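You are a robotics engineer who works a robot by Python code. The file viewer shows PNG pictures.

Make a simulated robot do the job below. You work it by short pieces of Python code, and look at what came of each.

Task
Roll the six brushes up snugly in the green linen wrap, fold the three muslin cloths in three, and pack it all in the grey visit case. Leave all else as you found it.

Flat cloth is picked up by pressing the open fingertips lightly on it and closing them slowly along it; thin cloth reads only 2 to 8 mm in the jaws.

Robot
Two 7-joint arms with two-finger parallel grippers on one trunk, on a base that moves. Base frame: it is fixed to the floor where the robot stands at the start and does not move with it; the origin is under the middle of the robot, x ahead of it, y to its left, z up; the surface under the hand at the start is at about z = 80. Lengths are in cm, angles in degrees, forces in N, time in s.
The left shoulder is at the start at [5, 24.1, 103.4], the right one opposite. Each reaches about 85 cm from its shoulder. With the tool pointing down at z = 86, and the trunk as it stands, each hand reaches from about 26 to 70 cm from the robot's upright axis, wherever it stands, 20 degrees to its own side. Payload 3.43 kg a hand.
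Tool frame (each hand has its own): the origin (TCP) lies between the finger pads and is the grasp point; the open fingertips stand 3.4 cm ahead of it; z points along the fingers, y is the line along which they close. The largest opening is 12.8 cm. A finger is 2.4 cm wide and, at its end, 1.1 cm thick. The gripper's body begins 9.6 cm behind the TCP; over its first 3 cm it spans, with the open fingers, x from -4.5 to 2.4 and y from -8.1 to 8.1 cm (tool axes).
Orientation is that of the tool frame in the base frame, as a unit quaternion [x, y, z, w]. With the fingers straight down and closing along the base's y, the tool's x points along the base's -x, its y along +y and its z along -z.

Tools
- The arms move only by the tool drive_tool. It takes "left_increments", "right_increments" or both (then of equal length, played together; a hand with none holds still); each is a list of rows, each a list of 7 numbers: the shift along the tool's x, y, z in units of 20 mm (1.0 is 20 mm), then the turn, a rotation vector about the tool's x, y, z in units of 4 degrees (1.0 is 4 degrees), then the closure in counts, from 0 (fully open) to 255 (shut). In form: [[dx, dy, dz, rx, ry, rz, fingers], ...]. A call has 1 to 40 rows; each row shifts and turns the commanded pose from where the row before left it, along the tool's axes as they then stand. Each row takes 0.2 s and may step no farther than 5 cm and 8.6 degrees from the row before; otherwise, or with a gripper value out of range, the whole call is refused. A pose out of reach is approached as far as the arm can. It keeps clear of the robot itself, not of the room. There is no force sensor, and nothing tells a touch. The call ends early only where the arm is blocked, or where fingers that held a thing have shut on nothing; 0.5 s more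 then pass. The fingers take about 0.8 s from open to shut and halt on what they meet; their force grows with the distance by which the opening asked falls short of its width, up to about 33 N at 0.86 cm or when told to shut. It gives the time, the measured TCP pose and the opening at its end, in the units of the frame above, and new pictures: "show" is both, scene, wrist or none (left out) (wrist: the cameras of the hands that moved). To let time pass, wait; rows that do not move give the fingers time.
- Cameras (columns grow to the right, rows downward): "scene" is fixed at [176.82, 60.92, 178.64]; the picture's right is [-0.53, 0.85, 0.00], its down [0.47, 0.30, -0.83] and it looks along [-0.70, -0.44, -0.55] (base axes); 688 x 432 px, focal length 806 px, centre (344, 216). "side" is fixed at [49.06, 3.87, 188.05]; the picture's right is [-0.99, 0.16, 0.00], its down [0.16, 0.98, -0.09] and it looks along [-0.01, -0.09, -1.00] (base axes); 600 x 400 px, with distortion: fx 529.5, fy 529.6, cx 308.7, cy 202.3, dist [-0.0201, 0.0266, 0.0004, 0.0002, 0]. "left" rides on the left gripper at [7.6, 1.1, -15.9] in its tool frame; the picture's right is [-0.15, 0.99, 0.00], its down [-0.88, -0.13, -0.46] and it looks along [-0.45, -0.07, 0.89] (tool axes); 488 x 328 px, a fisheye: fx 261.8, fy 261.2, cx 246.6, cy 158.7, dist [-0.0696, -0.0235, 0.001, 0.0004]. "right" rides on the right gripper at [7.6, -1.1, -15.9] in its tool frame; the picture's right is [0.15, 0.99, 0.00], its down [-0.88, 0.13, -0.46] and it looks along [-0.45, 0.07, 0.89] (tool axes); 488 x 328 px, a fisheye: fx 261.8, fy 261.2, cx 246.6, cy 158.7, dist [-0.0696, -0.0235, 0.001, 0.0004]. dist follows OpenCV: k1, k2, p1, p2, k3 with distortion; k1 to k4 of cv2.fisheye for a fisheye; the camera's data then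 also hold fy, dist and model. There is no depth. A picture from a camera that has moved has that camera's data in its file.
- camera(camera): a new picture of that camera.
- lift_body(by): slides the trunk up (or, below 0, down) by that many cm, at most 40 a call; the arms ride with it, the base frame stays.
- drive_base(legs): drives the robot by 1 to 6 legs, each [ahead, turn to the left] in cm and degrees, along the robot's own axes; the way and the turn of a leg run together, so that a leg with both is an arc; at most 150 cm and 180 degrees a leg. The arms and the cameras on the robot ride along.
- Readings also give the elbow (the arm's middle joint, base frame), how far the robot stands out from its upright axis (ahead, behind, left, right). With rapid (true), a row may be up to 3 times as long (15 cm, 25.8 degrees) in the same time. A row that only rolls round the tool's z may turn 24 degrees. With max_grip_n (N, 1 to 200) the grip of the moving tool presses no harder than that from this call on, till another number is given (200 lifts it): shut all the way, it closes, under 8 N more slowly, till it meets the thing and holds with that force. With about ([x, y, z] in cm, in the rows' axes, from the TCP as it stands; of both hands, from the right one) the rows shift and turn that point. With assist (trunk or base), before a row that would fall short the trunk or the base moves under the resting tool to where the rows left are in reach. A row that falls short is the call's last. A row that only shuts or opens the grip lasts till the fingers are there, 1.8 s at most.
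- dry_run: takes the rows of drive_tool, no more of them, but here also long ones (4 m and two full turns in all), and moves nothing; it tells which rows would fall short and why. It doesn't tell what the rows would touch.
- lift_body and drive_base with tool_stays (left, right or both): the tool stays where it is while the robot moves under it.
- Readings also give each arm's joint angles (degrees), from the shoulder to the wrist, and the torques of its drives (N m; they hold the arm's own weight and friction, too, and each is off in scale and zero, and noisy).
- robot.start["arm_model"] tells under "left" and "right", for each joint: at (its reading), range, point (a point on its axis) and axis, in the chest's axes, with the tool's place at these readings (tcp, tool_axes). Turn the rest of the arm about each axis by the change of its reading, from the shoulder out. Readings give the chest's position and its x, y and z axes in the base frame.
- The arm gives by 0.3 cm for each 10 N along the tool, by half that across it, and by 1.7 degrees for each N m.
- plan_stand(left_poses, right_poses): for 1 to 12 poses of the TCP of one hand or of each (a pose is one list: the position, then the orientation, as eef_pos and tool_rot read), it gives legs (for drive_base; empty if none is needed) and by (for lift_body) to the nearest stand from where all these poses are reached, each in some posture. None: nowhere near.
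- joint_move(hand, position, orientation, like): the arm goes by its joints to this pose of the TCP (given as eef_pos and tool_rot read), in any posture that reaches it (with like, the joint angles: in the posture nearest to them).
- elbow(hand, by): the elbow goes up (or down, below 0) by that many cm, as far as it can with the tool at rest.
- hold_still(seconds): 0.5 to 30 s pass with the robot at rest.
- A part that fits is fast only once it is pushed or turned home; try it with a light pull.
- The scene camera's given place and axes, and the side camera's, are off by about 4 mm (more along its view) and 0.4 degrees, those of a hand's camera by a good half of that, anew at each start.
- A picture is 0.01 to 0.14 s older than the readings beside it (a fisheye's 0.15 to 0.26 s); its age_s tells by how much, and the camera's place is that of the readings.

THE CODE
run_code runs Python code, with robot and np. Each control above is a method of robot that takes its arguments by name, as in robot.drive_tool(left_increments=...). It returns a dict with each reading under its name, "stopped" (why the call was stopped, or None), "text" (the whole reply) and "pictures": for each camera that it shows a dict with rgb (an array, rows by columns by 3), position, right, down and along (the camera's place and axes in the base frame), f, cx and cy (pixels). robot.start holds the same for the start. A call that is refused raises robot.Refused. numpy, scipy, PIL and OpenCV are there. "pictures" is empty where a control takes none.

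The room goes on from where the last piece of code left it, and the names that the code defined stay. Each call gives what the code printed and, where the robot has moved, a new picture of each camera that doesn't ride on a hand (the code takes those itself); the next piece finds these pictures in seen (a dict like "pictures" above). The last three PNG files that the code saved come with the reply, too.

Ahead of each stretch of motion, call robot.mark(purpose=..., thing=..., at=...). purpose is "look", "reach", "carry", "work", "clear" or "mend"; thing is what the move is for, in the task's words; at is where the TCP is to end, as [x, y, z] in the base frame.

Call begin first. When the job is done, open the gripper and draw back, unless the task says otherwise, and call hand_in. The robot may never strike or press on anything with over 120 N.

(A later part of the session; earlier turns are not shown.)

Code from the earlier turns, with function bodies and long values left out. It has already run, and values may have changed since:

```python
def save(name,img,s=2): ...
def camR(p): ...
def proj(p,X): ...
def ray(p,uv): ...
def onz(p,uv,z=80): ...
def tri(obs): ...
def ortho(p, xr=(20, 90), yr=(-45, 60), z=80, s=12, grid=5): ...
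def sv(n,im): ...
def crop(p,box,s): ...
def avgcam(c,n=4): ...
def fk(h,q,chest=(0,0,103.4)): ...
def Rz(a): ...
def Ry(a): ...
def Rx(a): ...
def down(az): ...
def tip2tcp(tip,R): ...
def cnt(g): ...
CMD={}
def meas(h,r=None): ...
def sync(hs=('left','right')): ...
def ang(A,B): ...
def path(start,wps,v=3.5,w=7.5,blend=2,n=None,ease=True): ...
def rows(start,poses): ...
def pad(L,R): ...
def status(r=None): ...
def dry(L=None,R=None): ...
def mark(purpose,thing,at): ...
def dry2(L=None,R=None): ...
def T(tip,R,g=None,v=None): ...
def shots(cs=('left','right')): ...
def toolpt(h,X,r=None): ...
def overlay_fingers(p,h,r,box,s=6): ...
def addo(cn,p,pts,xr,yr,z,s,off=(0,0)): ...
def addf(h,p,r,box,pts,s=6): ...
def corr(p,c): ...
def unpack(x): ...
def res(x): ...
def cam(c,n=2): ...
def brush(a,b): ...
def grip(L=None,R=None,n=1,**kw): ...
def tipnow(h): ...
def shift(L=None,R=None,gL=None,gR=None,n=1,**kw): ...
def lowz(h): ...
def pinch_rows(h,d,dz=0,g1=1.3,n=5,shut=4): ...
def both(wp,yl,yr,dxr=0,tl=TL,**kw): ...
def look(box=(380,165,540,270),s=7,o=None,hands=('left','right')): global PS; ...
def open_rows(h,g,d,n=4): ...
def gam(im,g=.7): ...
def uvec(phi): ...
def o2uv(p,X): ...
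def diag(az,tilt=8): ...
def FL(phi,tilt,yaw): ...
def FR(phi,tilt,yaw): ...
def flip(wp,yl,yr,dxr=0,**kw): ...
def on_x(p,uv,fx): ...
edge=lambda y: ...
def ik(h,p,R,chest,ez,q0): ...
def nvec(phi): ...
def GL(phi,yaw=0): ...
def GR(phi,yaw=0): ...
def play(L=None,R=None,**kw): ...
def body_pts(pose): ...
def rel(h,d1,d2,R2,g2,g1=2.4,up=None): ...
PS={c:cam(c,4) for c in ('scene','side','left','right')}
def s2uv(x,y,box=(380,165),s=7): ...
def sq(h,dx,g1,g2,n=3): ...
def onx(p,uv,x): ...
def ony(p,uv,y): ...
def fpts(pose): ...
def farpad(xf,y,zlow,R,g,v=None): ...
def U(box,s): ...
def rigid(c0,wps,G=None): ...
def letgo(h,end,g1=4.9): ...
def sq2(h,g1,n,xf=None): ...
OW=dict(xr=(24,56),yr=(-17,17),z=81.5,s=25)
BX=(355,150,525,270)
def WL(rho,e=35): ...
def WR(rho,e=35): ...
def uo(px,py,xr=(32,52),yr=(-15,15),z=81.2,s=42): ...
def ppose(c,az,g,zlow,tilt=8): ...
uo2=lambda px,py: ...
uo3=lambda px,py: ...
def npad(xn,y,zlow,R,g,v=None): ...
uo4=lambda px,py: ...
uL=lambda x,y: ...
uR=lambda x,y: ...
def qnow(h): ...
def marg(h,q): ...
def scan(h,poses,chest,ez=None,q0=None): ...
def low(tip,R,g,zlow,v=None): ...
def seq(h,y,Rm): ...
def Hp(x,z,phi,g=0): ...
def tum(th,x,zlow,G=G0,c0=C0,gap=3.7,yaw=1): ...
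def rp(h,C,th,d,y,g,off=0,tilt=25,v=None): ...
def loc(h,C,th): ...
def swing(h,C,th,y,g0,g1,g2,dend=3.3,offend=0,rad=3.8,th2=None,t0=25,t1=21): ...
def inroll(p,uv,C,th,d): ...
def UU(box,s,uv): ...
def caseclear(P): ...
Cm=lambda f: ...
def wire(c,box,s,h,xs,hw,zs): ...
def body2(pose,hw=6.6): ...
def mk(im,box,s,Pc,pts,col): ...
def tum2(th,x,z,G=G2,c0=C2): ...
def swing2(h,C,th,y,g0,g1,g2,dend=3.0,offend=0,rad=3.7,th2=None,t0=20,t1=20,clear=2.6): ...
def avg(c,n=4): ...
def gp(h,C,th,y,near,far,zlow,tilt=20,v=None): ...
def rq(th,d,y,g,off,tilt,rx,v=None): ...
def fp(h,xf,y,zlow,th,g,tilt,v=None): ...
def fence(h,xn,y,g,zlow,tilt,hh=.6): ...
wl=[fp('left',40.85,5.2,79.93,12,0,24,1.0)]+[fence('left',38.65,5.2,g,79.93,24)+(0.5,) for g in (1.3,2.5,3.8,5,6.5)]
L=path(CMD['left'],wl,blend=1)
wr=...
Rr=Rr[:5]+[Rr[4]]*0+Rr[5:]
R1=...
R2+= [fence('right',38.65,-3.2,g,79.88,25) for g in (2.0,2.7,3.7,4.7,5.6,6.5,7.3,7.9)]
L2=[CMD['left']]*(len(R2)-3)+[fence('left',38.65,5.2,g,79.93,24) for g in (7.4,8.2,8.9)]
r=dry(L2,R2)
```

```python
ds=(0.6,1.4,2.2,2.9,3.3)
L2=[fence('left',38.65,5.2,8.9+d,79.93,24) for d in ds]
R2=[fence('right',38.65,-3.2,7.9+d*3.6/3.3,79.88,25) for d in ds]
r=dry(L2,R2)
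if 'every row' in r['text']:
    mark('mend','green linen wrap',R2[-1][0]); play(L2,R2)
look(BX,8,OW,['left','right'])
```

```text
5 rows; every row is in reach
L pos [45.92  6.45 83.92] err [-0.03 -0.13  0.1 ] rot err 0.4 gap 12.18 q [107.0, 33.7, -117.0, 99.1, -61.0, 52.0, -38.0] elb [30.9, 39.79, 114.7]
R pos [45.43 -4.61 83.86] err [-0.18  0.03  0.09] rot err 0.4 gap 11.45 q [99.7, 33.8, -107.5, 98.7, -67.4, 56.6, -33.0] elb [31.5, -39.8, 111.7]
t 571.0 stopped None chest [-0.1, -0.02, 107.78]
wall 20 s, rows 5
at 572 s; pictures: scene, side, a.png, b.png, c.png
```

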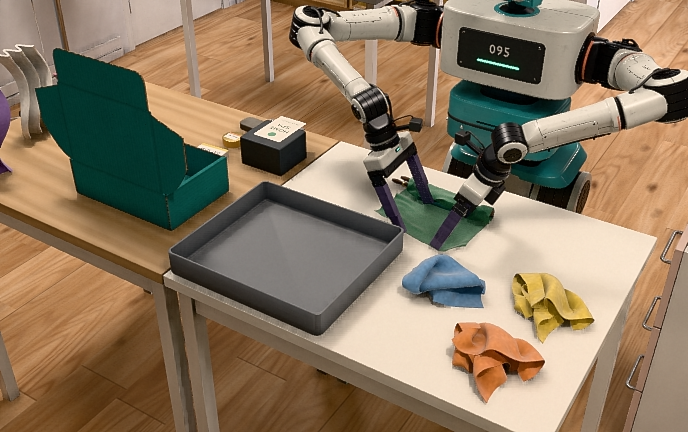

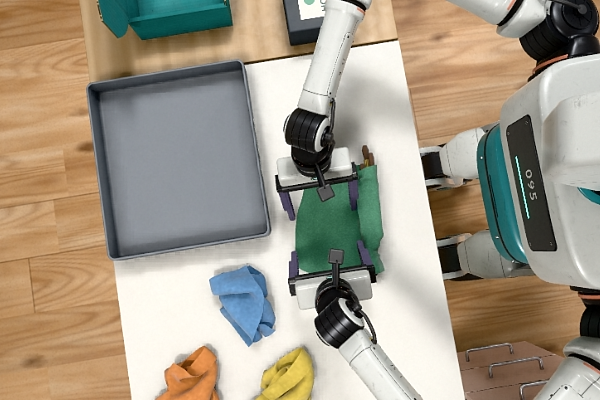

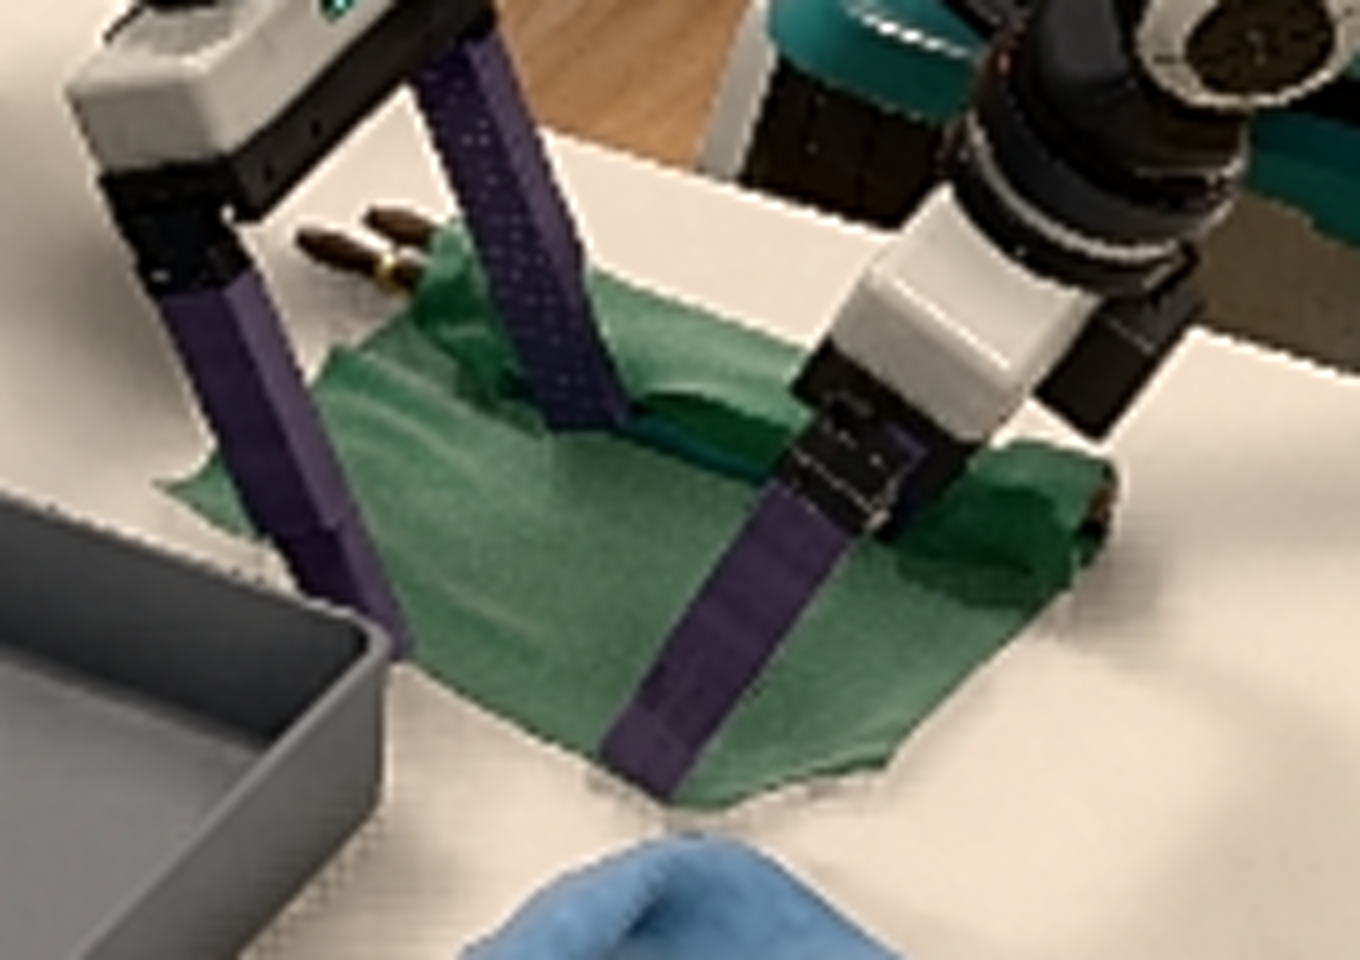

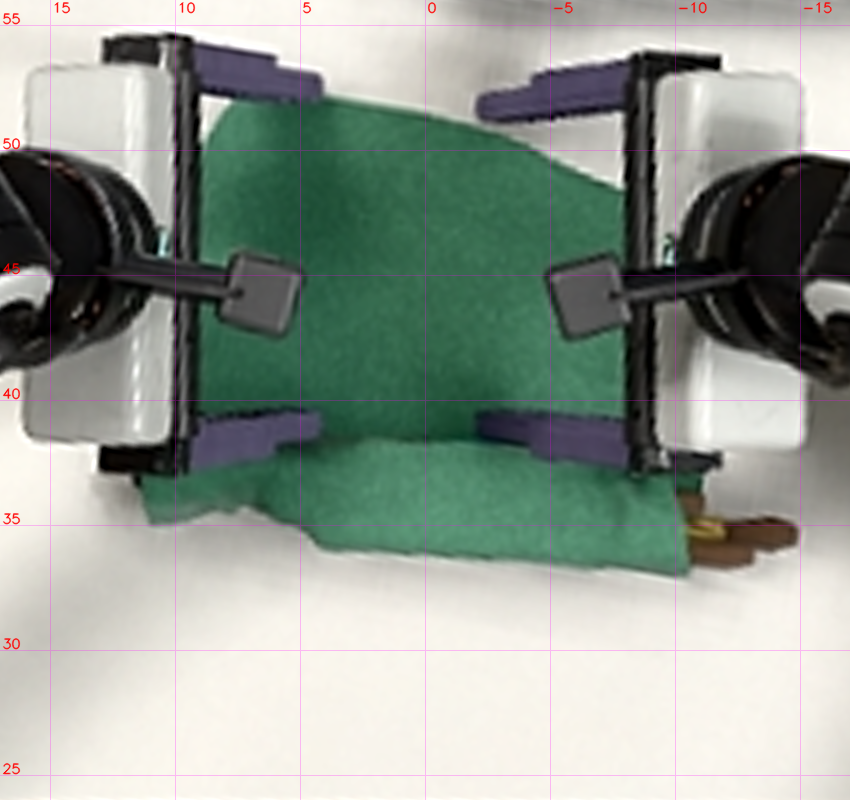

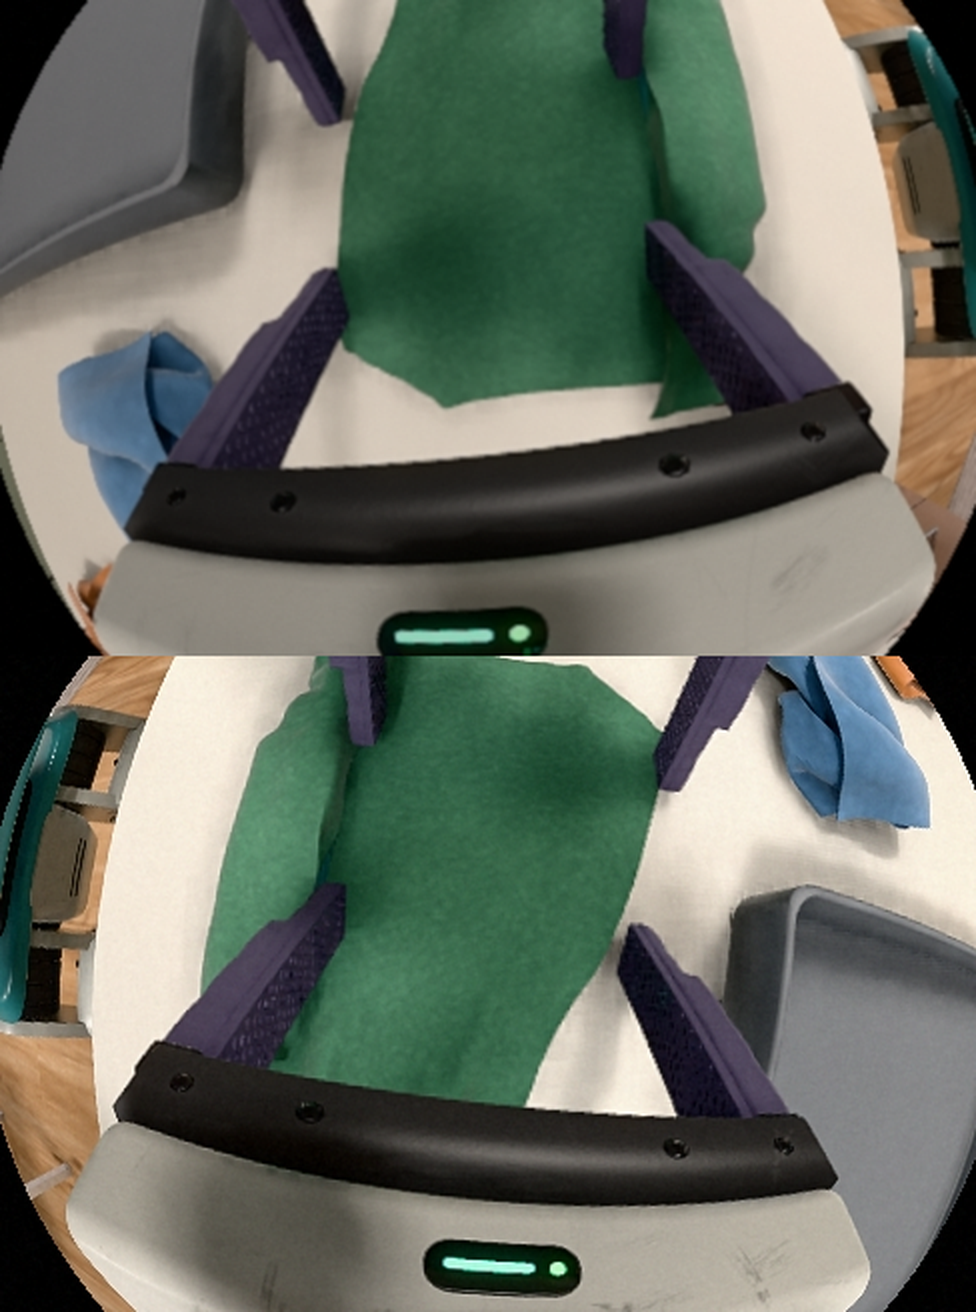

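```python
def up(P,d,g=None,v=None):
    k=(P[0]+np.array(d,float),P[1],P[2] if g is None else g)
    return k+(v,) if v else k
L=path(CMD['left'],[up(CMD['left'],(-0.1,0,2.5),v=1.2),fp('left',43.5,5.2,85.5,20,3.0,24,2.5)],blend=1.5)
Rr=path(CMD['right'],[up(CMD['right'],(-0.1,0,2.5),v=1.2),fp('right',43.5,-3.2,85.5,20,3.0,25,2.5)],blend=1.5,n=len(L))
print([(round(p[2],1),fpts(p)[:,0].min().round(2),fpts(p)[:,2].min().round(2)) for p in L])
r=dry(L,Rr)
if 'every row' in r['text']:
    mark('reach','inner flap of the green linen wrap',L[-1][0]); play(L,Rr)
look(BX,8,OW,['left','right'])
```

```text
[(np.float64(12.2), np.float64(38.59), np.float64(80.34)), (np.float64(12.2), np.float64(38.55), np.float64(81.42)), (np.float64(11.2), np.float64(38.48), np.float64(82.47)), (np.float64(7.8), np.float64(38.4), np.float64(83.5)), (np.float64(4.3), np.float64(38.32), np.float64(84.88)), (np.float64(3.0), np.float64(38.28), np.float64(85.5))]
6 rows; every row is in reach
L pos [41.99  6.47 89.62] err [ 0.04 -0.11 -0.15] rot err 0.3 gap 2.96 q [107.5, 32.6, -110.9, 92.2, -44.5, 71.1, -38.4] elb [31.1, 39.2, 115.4]
R pos [41.98 -4.56 89.78] err [0.04 0.08 0.02] rot err 0.7 gap 3.04 q [101.4, 31.7, -102.6, 91.0, -49.2, 73.5, -34.5] elb [32.0, -38.7, 112.9]
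t 574.2 stopped None chest [-0.02, 0.0, 107.9]
wall 18 s, rows 6
at 574 s; pictures: scene, side, a.png, b.png, c.png
```

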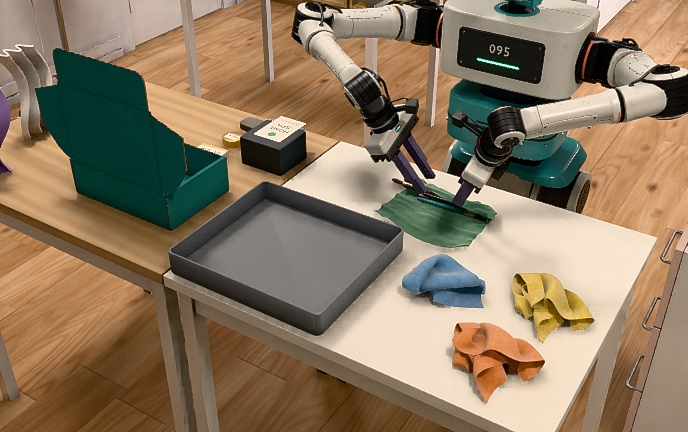

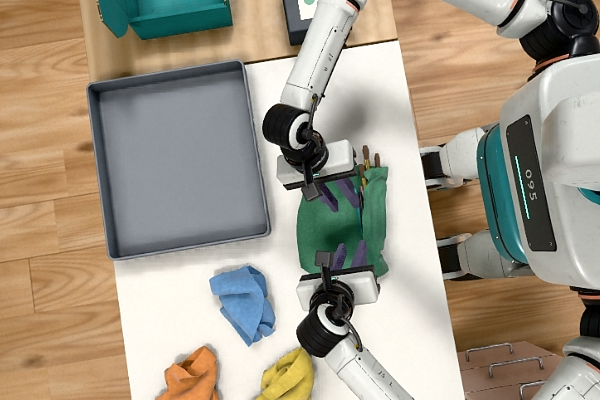

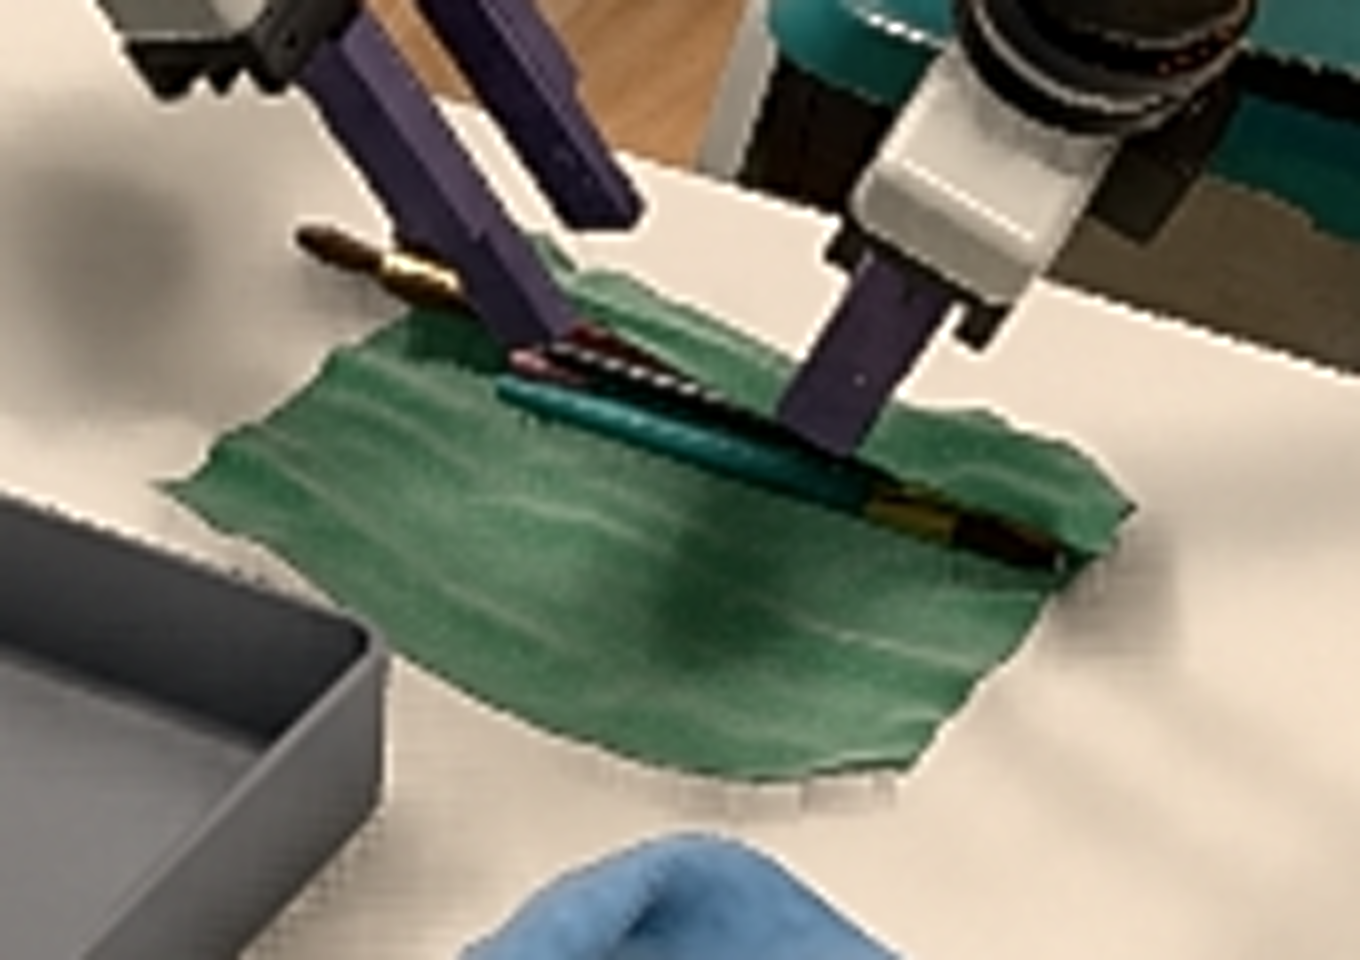

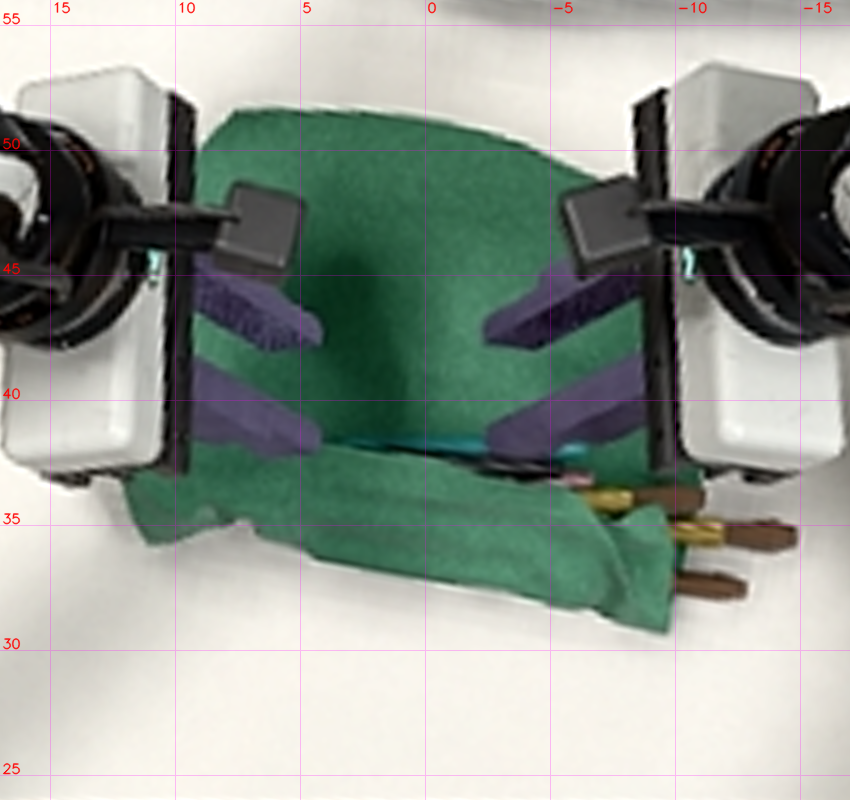

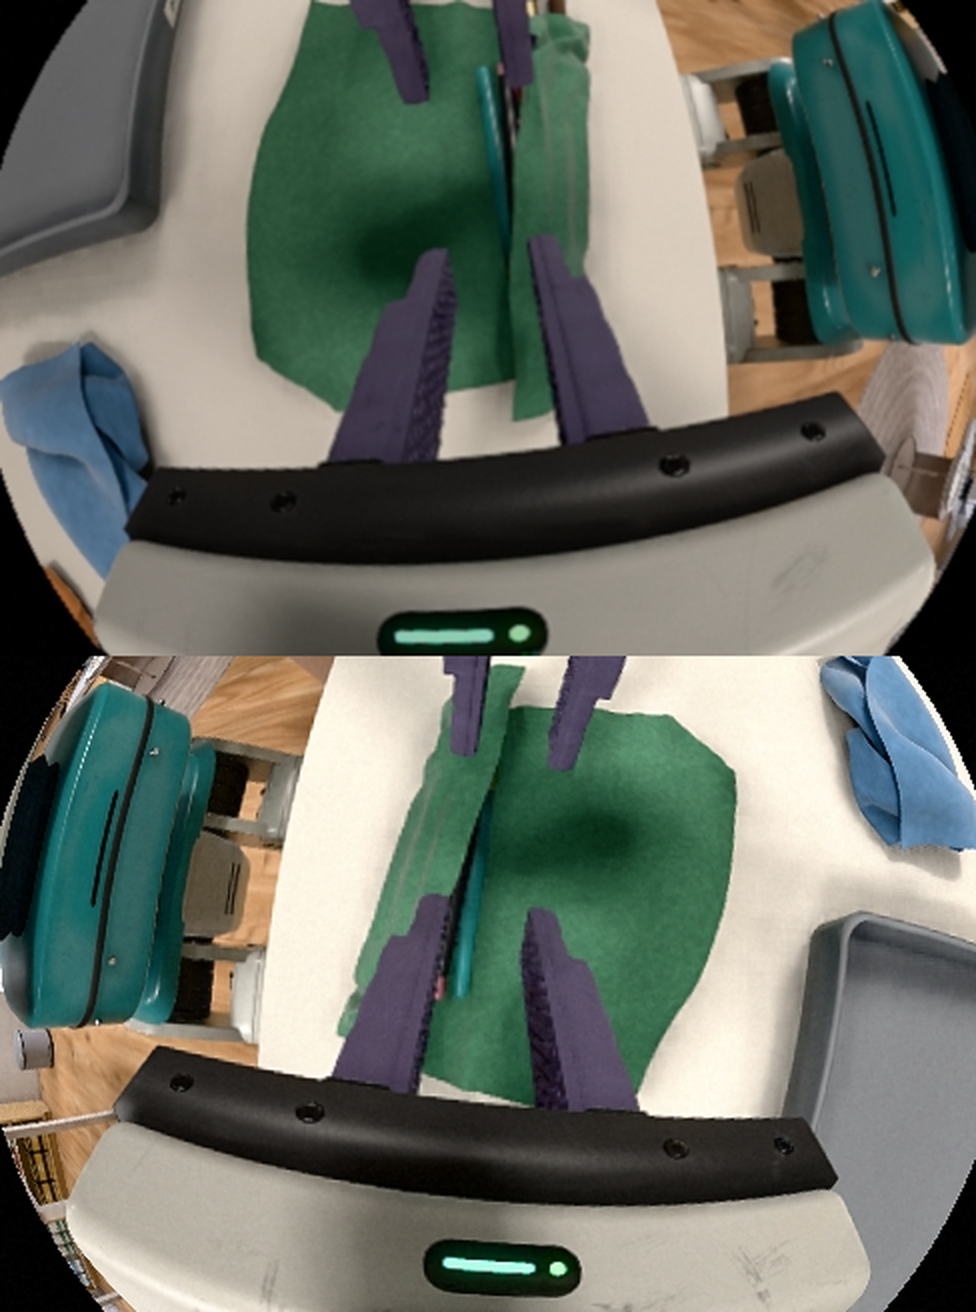

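```python
PS['scene']=avg('scene',4); PS['left']=avg('left',3); PS['right']=avg('right',3)
B1=(400,170,505,235)
sv('a.png',gam(crop(PS['scene'],B1,12),0.6))
BL=(215,0,315,220); BR=(150,0,290,200)
sv('b.png',gam(crop(PS['left'],BL,5),0.7)); sv('c.png',gam(crop(PS['right'],BR,5),0.7))
```

```text
at 574 s; pictures: a.png, b.png, c.png
```

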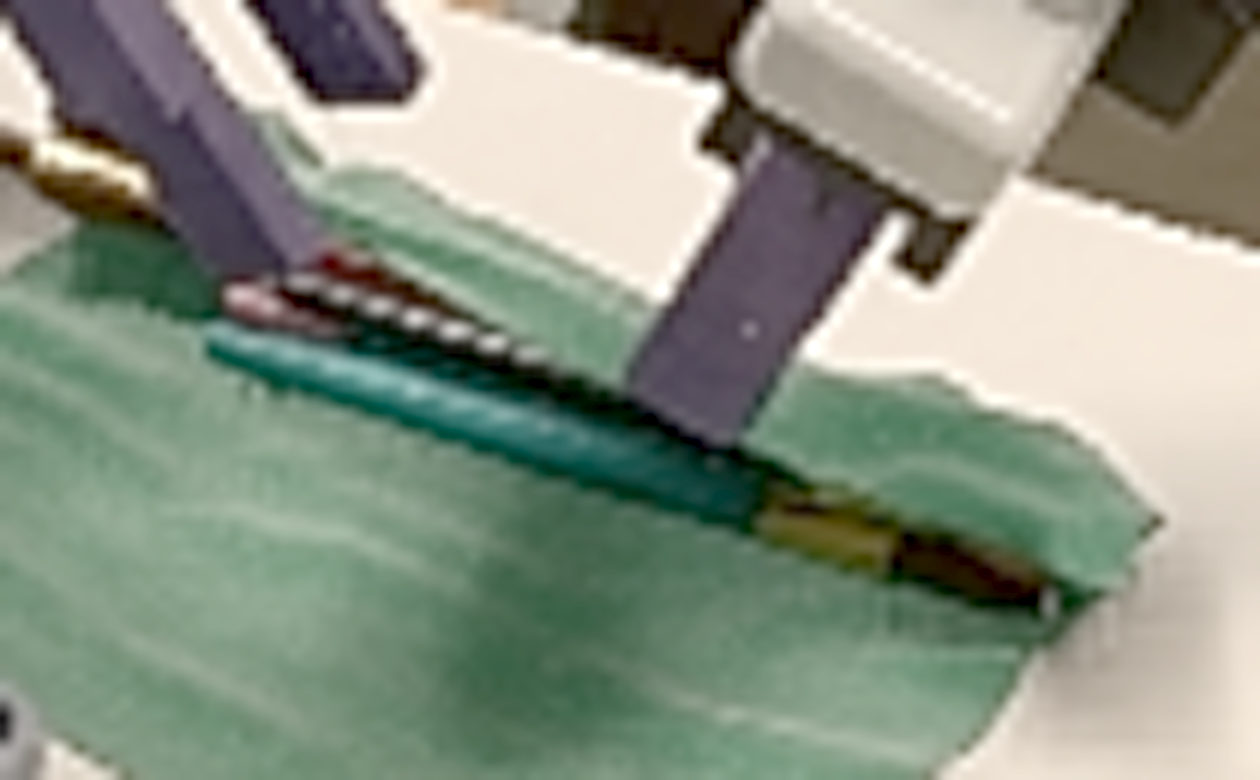

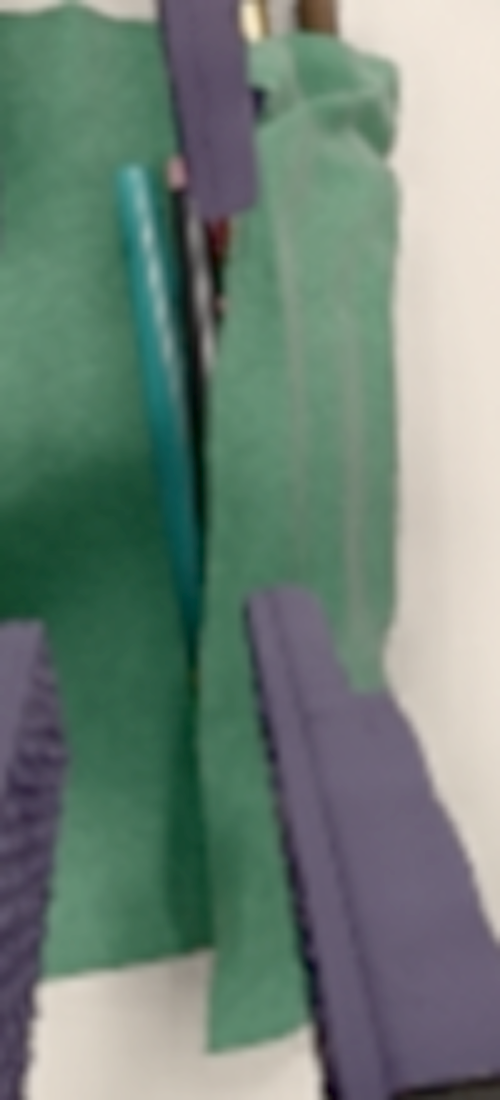

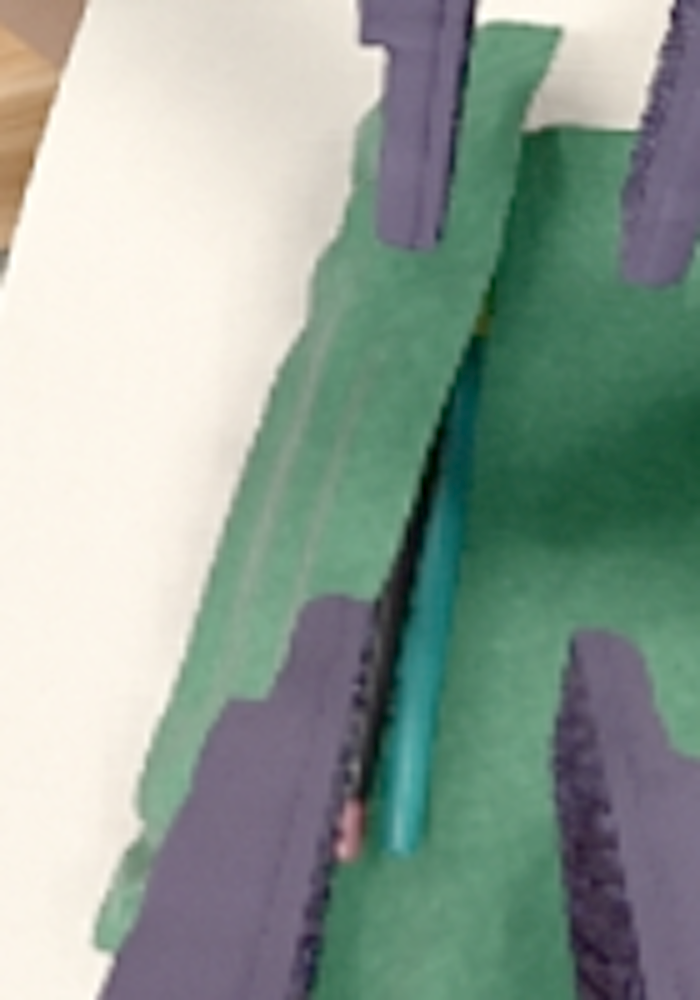

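```python
X=tri([(PS['left'],UU(BL,5,(208,1052))),(PS['right'],UU(BR,5,(562,28))),(PS['scene'],UU(B1,12,(1108,592)))]); print(X)
print(tri([(PS['left'],UU(BL,5,(208,1052))),(PS['right'],UU(BR,5,(562,28)))]))
# edge: planes from side camera (top view) with scene rays
def edge3(uvs):
    out=[]
    for uv in uvs:
        best=None
        for z in np.arange(80.2,85,.05):
            p=onz(PS['scene'],UU(B1,12,uv),z)
            # right-camera edge polyline
            e=np.array([UU(BR,5,u) for u in [(562,28),(525,130),(495,270),(470,350),(440,420),(405,510),(380,595)]])
            q=np.asarray(proj(PS['right'],p)).reshape(-1)
            if q[1]<e[0,1]-3 or q[1]>e[-1,1]+10: continue
            d=abs(np.interp(q[1],e[:,1],e[:,0])-q[0])
            if best is None or d<best[0]: best=(d,p)
        print(uv,best[1].round(2),round(best[0],2))
edge3([(1050,572),(960,535),(860,495),(770,460),(620,380),(520,335)])
for n,a,b in [('teal tip',(130,168),(400,852)),('pink tip',(177,160),(348,858))]:
    print(n,tri([(PS['left'],UU(BL,5,a)),(PS['right'],UU(BR,5,b))]))
for uv in [(1040,603),(890,555),(760,515),(210,345)]:
    print(uv,onz(PS['scene'],UU(B1,12,uv),80.8).round(2))
```

```text
(array([39.68047077, 12.43361724, 82.62043151]), [0.1, 0.06, 0.06])
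(array([39.53940018, 12.65729284, 82.19491894]), [0.01, 0.01])
(1050, 572) [39.34 11.13 82.4 ] 0.13
(960, 535) [39.03  9.25 82.35] 0.15
(860, 495) [39.01  7.27 82.5 ] 0.13
(770, 460) [38.82  5.4  82.5 ] 0.18
(620, 380) [38.27  2.1  82.8 ] 0.14
(520, 335) [37.72 -0.2  82.7 ] 0.06
teal tip (array([37.86274647, -6.71407485, 80.3464219 ]), [0.02, 0.02])
pink tip (array([36.59167759, -7.05287435, 80.11816761]), [0.04, 0.04])
(1040, 603) [38.08 10.56 80.8 ]
(890, 555) [38.09  7.61 80.8 ]
(760, 515) [38.15  5.05 80.8 ]
(210, 345) [38.39 -6.19 80.8 ]
at 574 s; pictures: none, as the robot has not moved
```

```python
Rg=FL(52,22,0); G=T((38.4,11.6,82.4),Rg,2.2)
print(fpts(G).round(2)); 
pre=T((41.2,12.2,83.0),Rg,2.2)
L=path(CMD['left'],[T((42,10.5,85.2),FL(42,23,0),2.2),pre+(2.0,),G+(1.2,)],blend=1.5)
print([fpts(p)[:,2].min().round(2) for p in L]); print(np.array(body2(G))[:,2].min())
r=dry(L,None)
if 'every row' in r['text']:
    mark('reach','inner flap of the green linen wrap',G[0]); play(L,None)
look(BX,8,OW,['left','right'])
```

```text
[[38.08 10.49 83.54]
 [37.4  10.49 84.41]
 [39.43 10.49 81.81]
 [40.11 10.49 80.94]
 [37.37 12.71 82.99]
 [36.69 12.71 83.86]
 [38.72 12.71 81.26]
 [39.4  12.71 80.39]]
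[np.float64(85.24), np.float64(84.57), np.float64(83.91), np.float64(83.11), np.float64(81.83), np.float64(80.95), np.float64(80.66), np.float64(80.46), np.float64(80.39)]
84.02029675888517
9 rows; every row is in reach
L pos [40.96 12.75 84.23] err [ 0.08 -0.12 -0.11] rot err 0.2 gap 2.27 q [90.9, 25.7, -113.6, 62.4, -30.9, 100.0, -49.3] elb [33.7, 35.9, 107.6]
R pos [42.01 -4.61 89.74] err [ 0.07  0.03 -0.02] rot err 0.5 gap 3.04 q [101.3, 31.8, -102.6, 91.1, -49.3, 73.4, -34.5] elb [31.9, -38.8, 112.9]
t 576.3 stopped None chest [0.0, 0.0, 107.95]
wall 7 s, rows 9
at 576 s; pictures: scene, side, a.png, b.png, c.png
```

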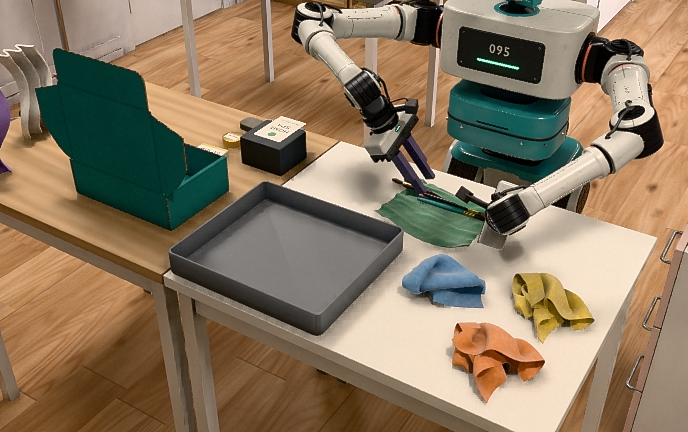

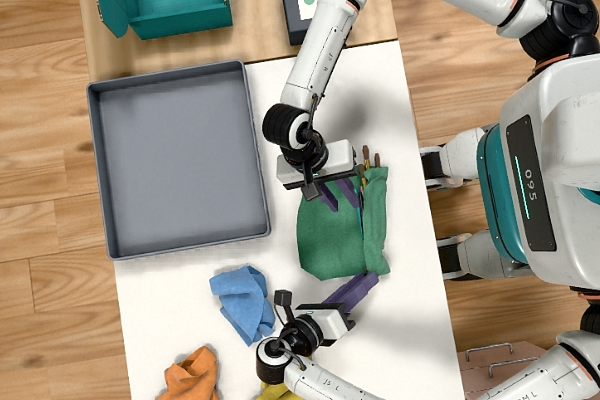

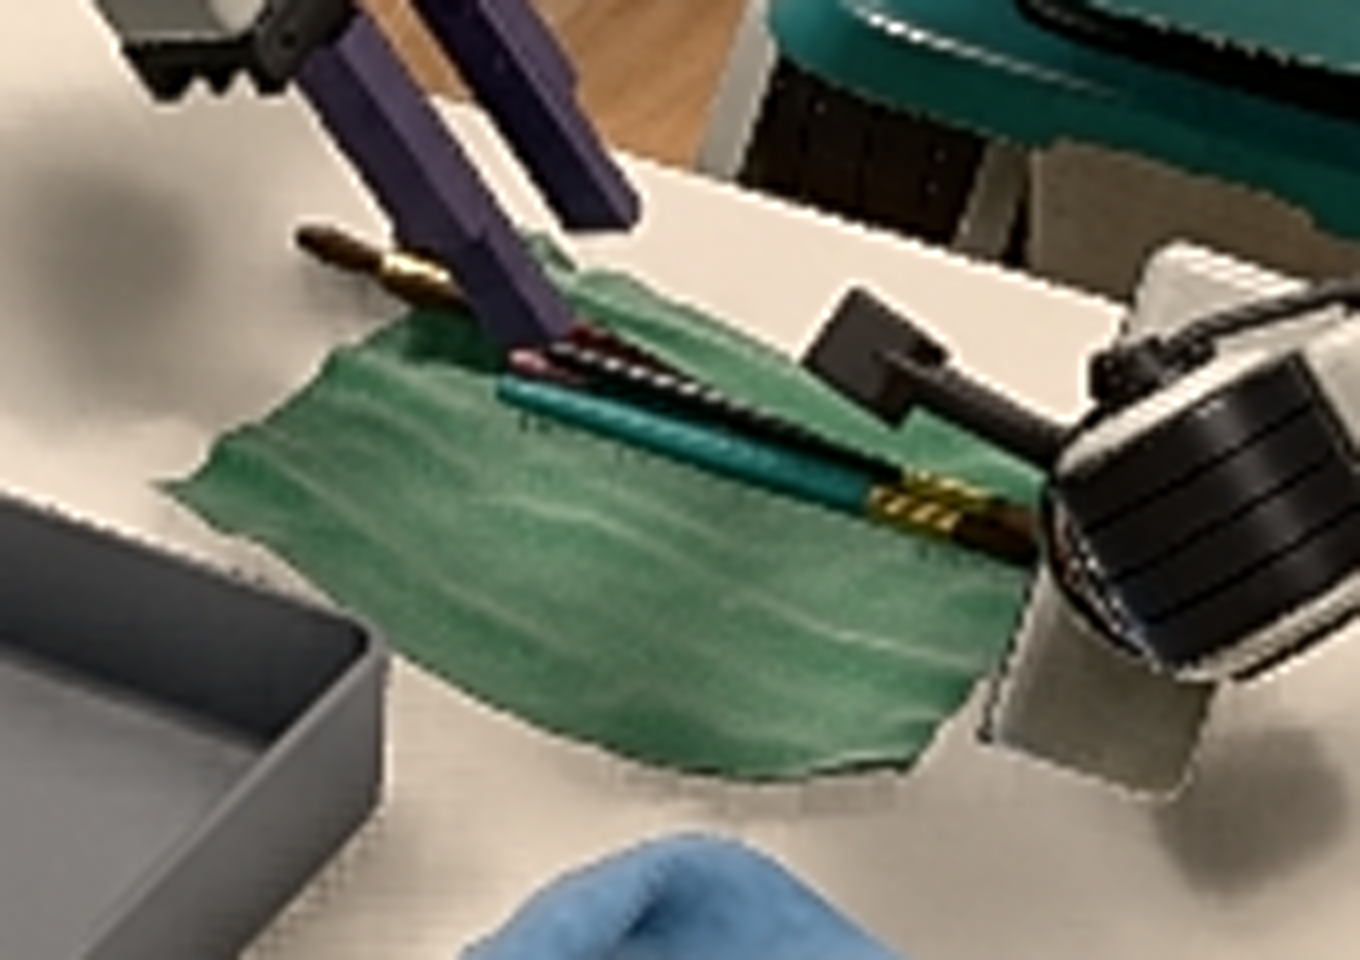

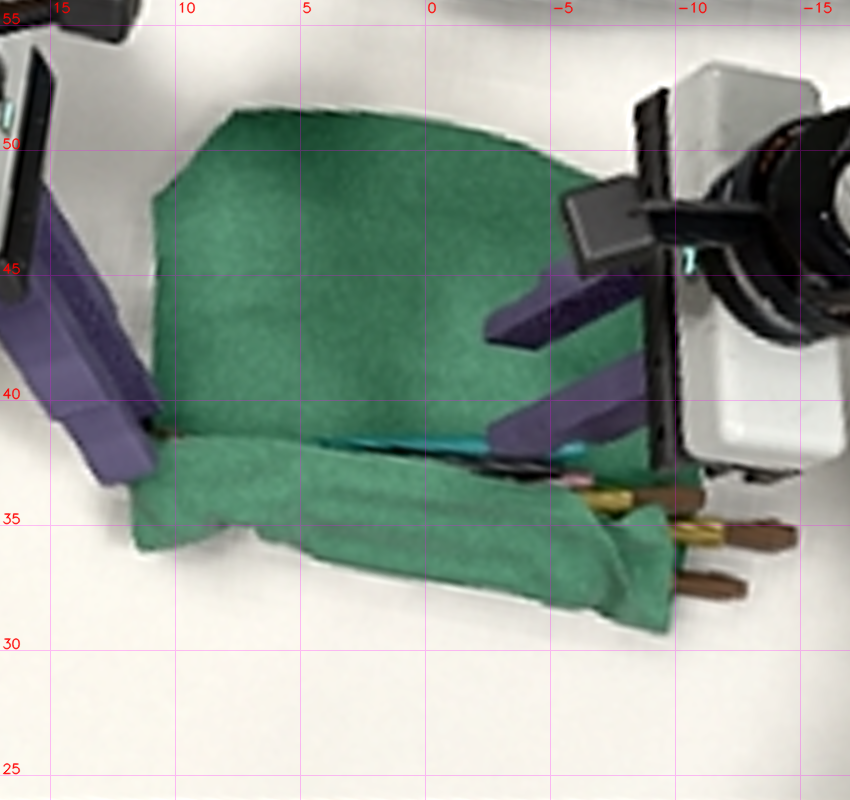

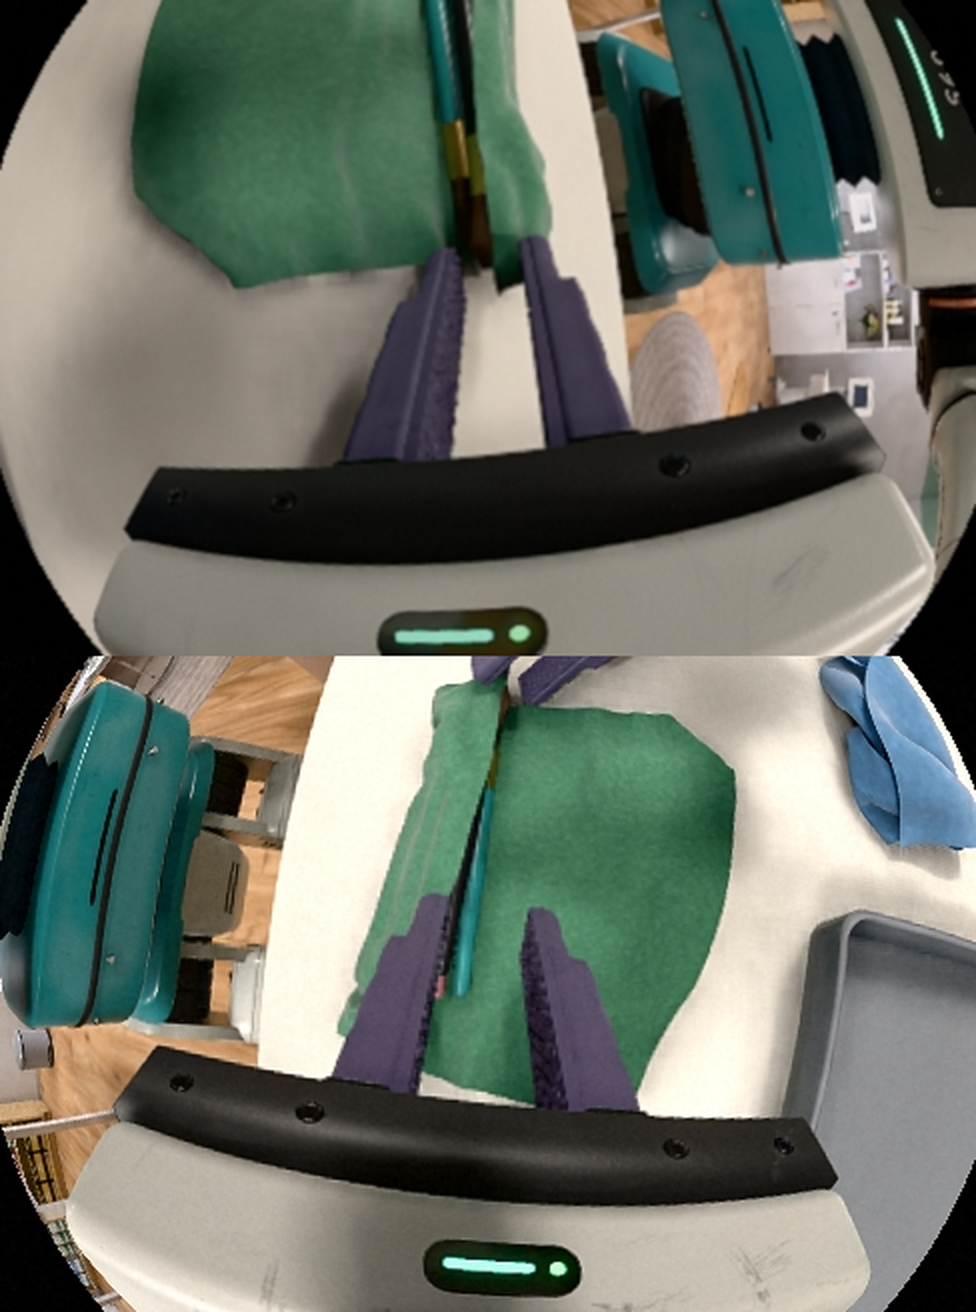

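```python
mark('work','inner flap of the green linen wrap',CMD['left'][0])
L=[(G[0]+[0,0.15,0.1],Rg,0.0)]
play(L,None)
sv('a.png',gam(crop(cam('left'),(190,40,310,180),7),0.7))
```

```text
L pos [40.97 12.95 84.35] err [ 0.09 -0.07 -0.09] rot err 0.1 gap 0.17 q [91.0, 26.1, -113.6, 62.5, -30.9, 100.1, -49.4] elb [33.7, 36.1, 107.7]
R pos [42.01 -4.61 89.74] err [ 0.07  0.03 -0.02] rot err 0.5 gap 3.04 q [101.3, 31.8, -102.6, 91.1, -49.3, 73.4, -34.5] elb [31.9, -38.8, 112.9]
t 577.1 stopped None chest [0.0, 0.0, 107.95]
wall 8 s, rows 1
at 577 s; pictures: scene, side, a.png
```

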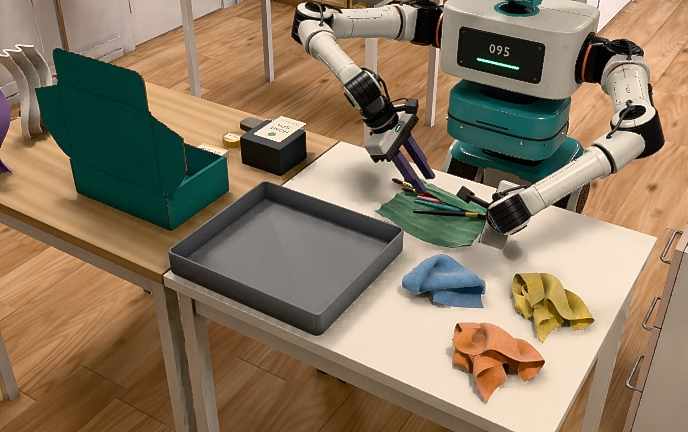

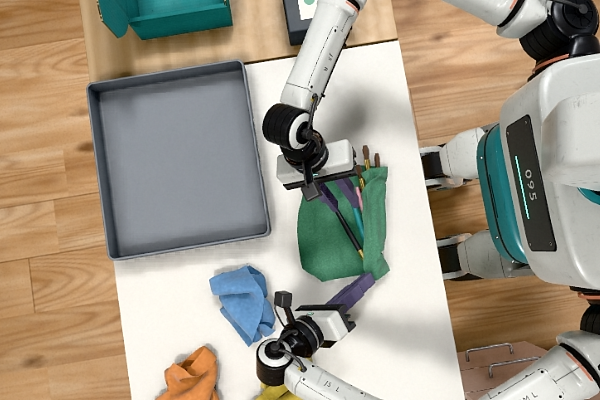

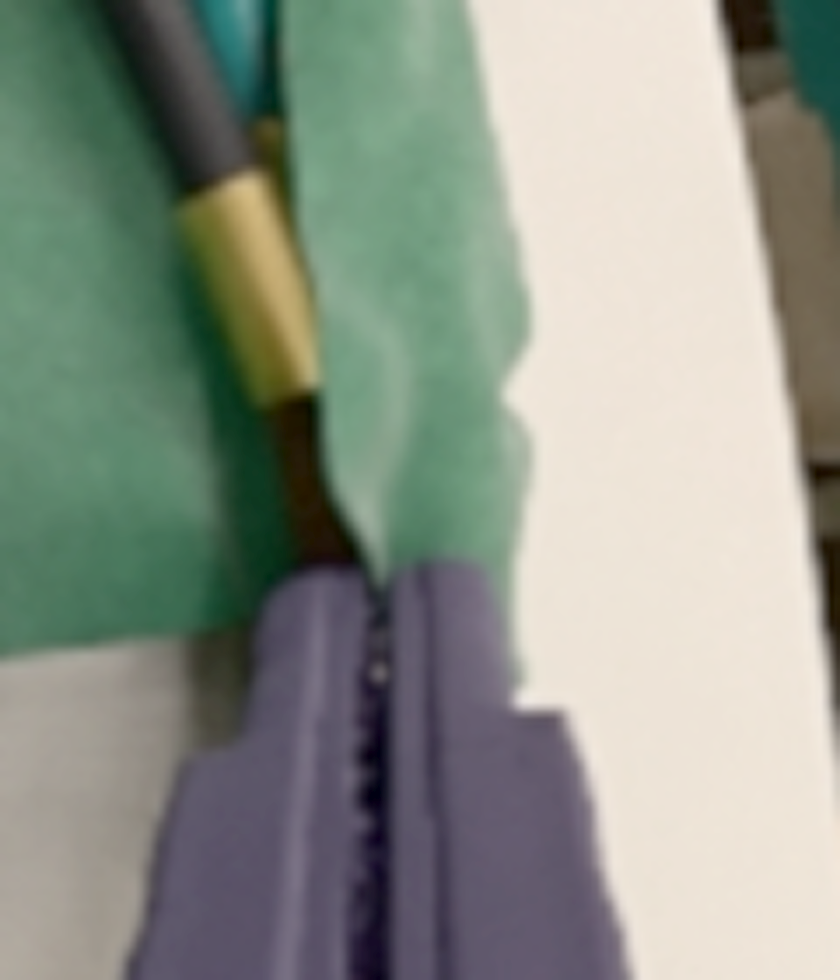

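```python
wl=[T((37.3,11.8,84.6),FL(42,22,0),0),T((34.6,11.8,86.0),FL(25,22,0),0),T((31.6,11.8,85.4),FL(8,22,0),0)]
L=path(CMD['left'],wl,v=1.2,w=6,blend=1.5)
r=dry(L,None)
if 'every row' in r['text']:
    mark('work','inner flap of the green linen wrap',L[-1][0]); play(L,None)
OW=dict(OW); print(OW)
look(BX,8,OW,['left','right'])
```

```text
11 rows; every row is in reach
L pos [32.12 12.95 88.45] err [ 0.08 -0.12 -0.07] rot err 0.3 gap 0.17 q [116.2, 55.2, -115.0, 128.1, -63.2, 61.6, -25.3] elb [22.6, 48.5, 115.6]
R pos [42.01 -4.62 89.74] err [ 0.07  0.02 -0.02] rot err 0.5 gap 3.04 q [101.4, 31.8, -102.6, 91.1, -49.2, 73.5, -34.5] elb [31.9, -38.8, 112.9]
t 579.7 stopped None chest [0.0, -0.01, 107.89]
wall 26 s, rows 11
{'xr': (24, 56), 'yr': (-17, 17), 'z': 81.5, 's': 25}
at 580 s; pictures: scene, side, a.png, b.png, c.png
```

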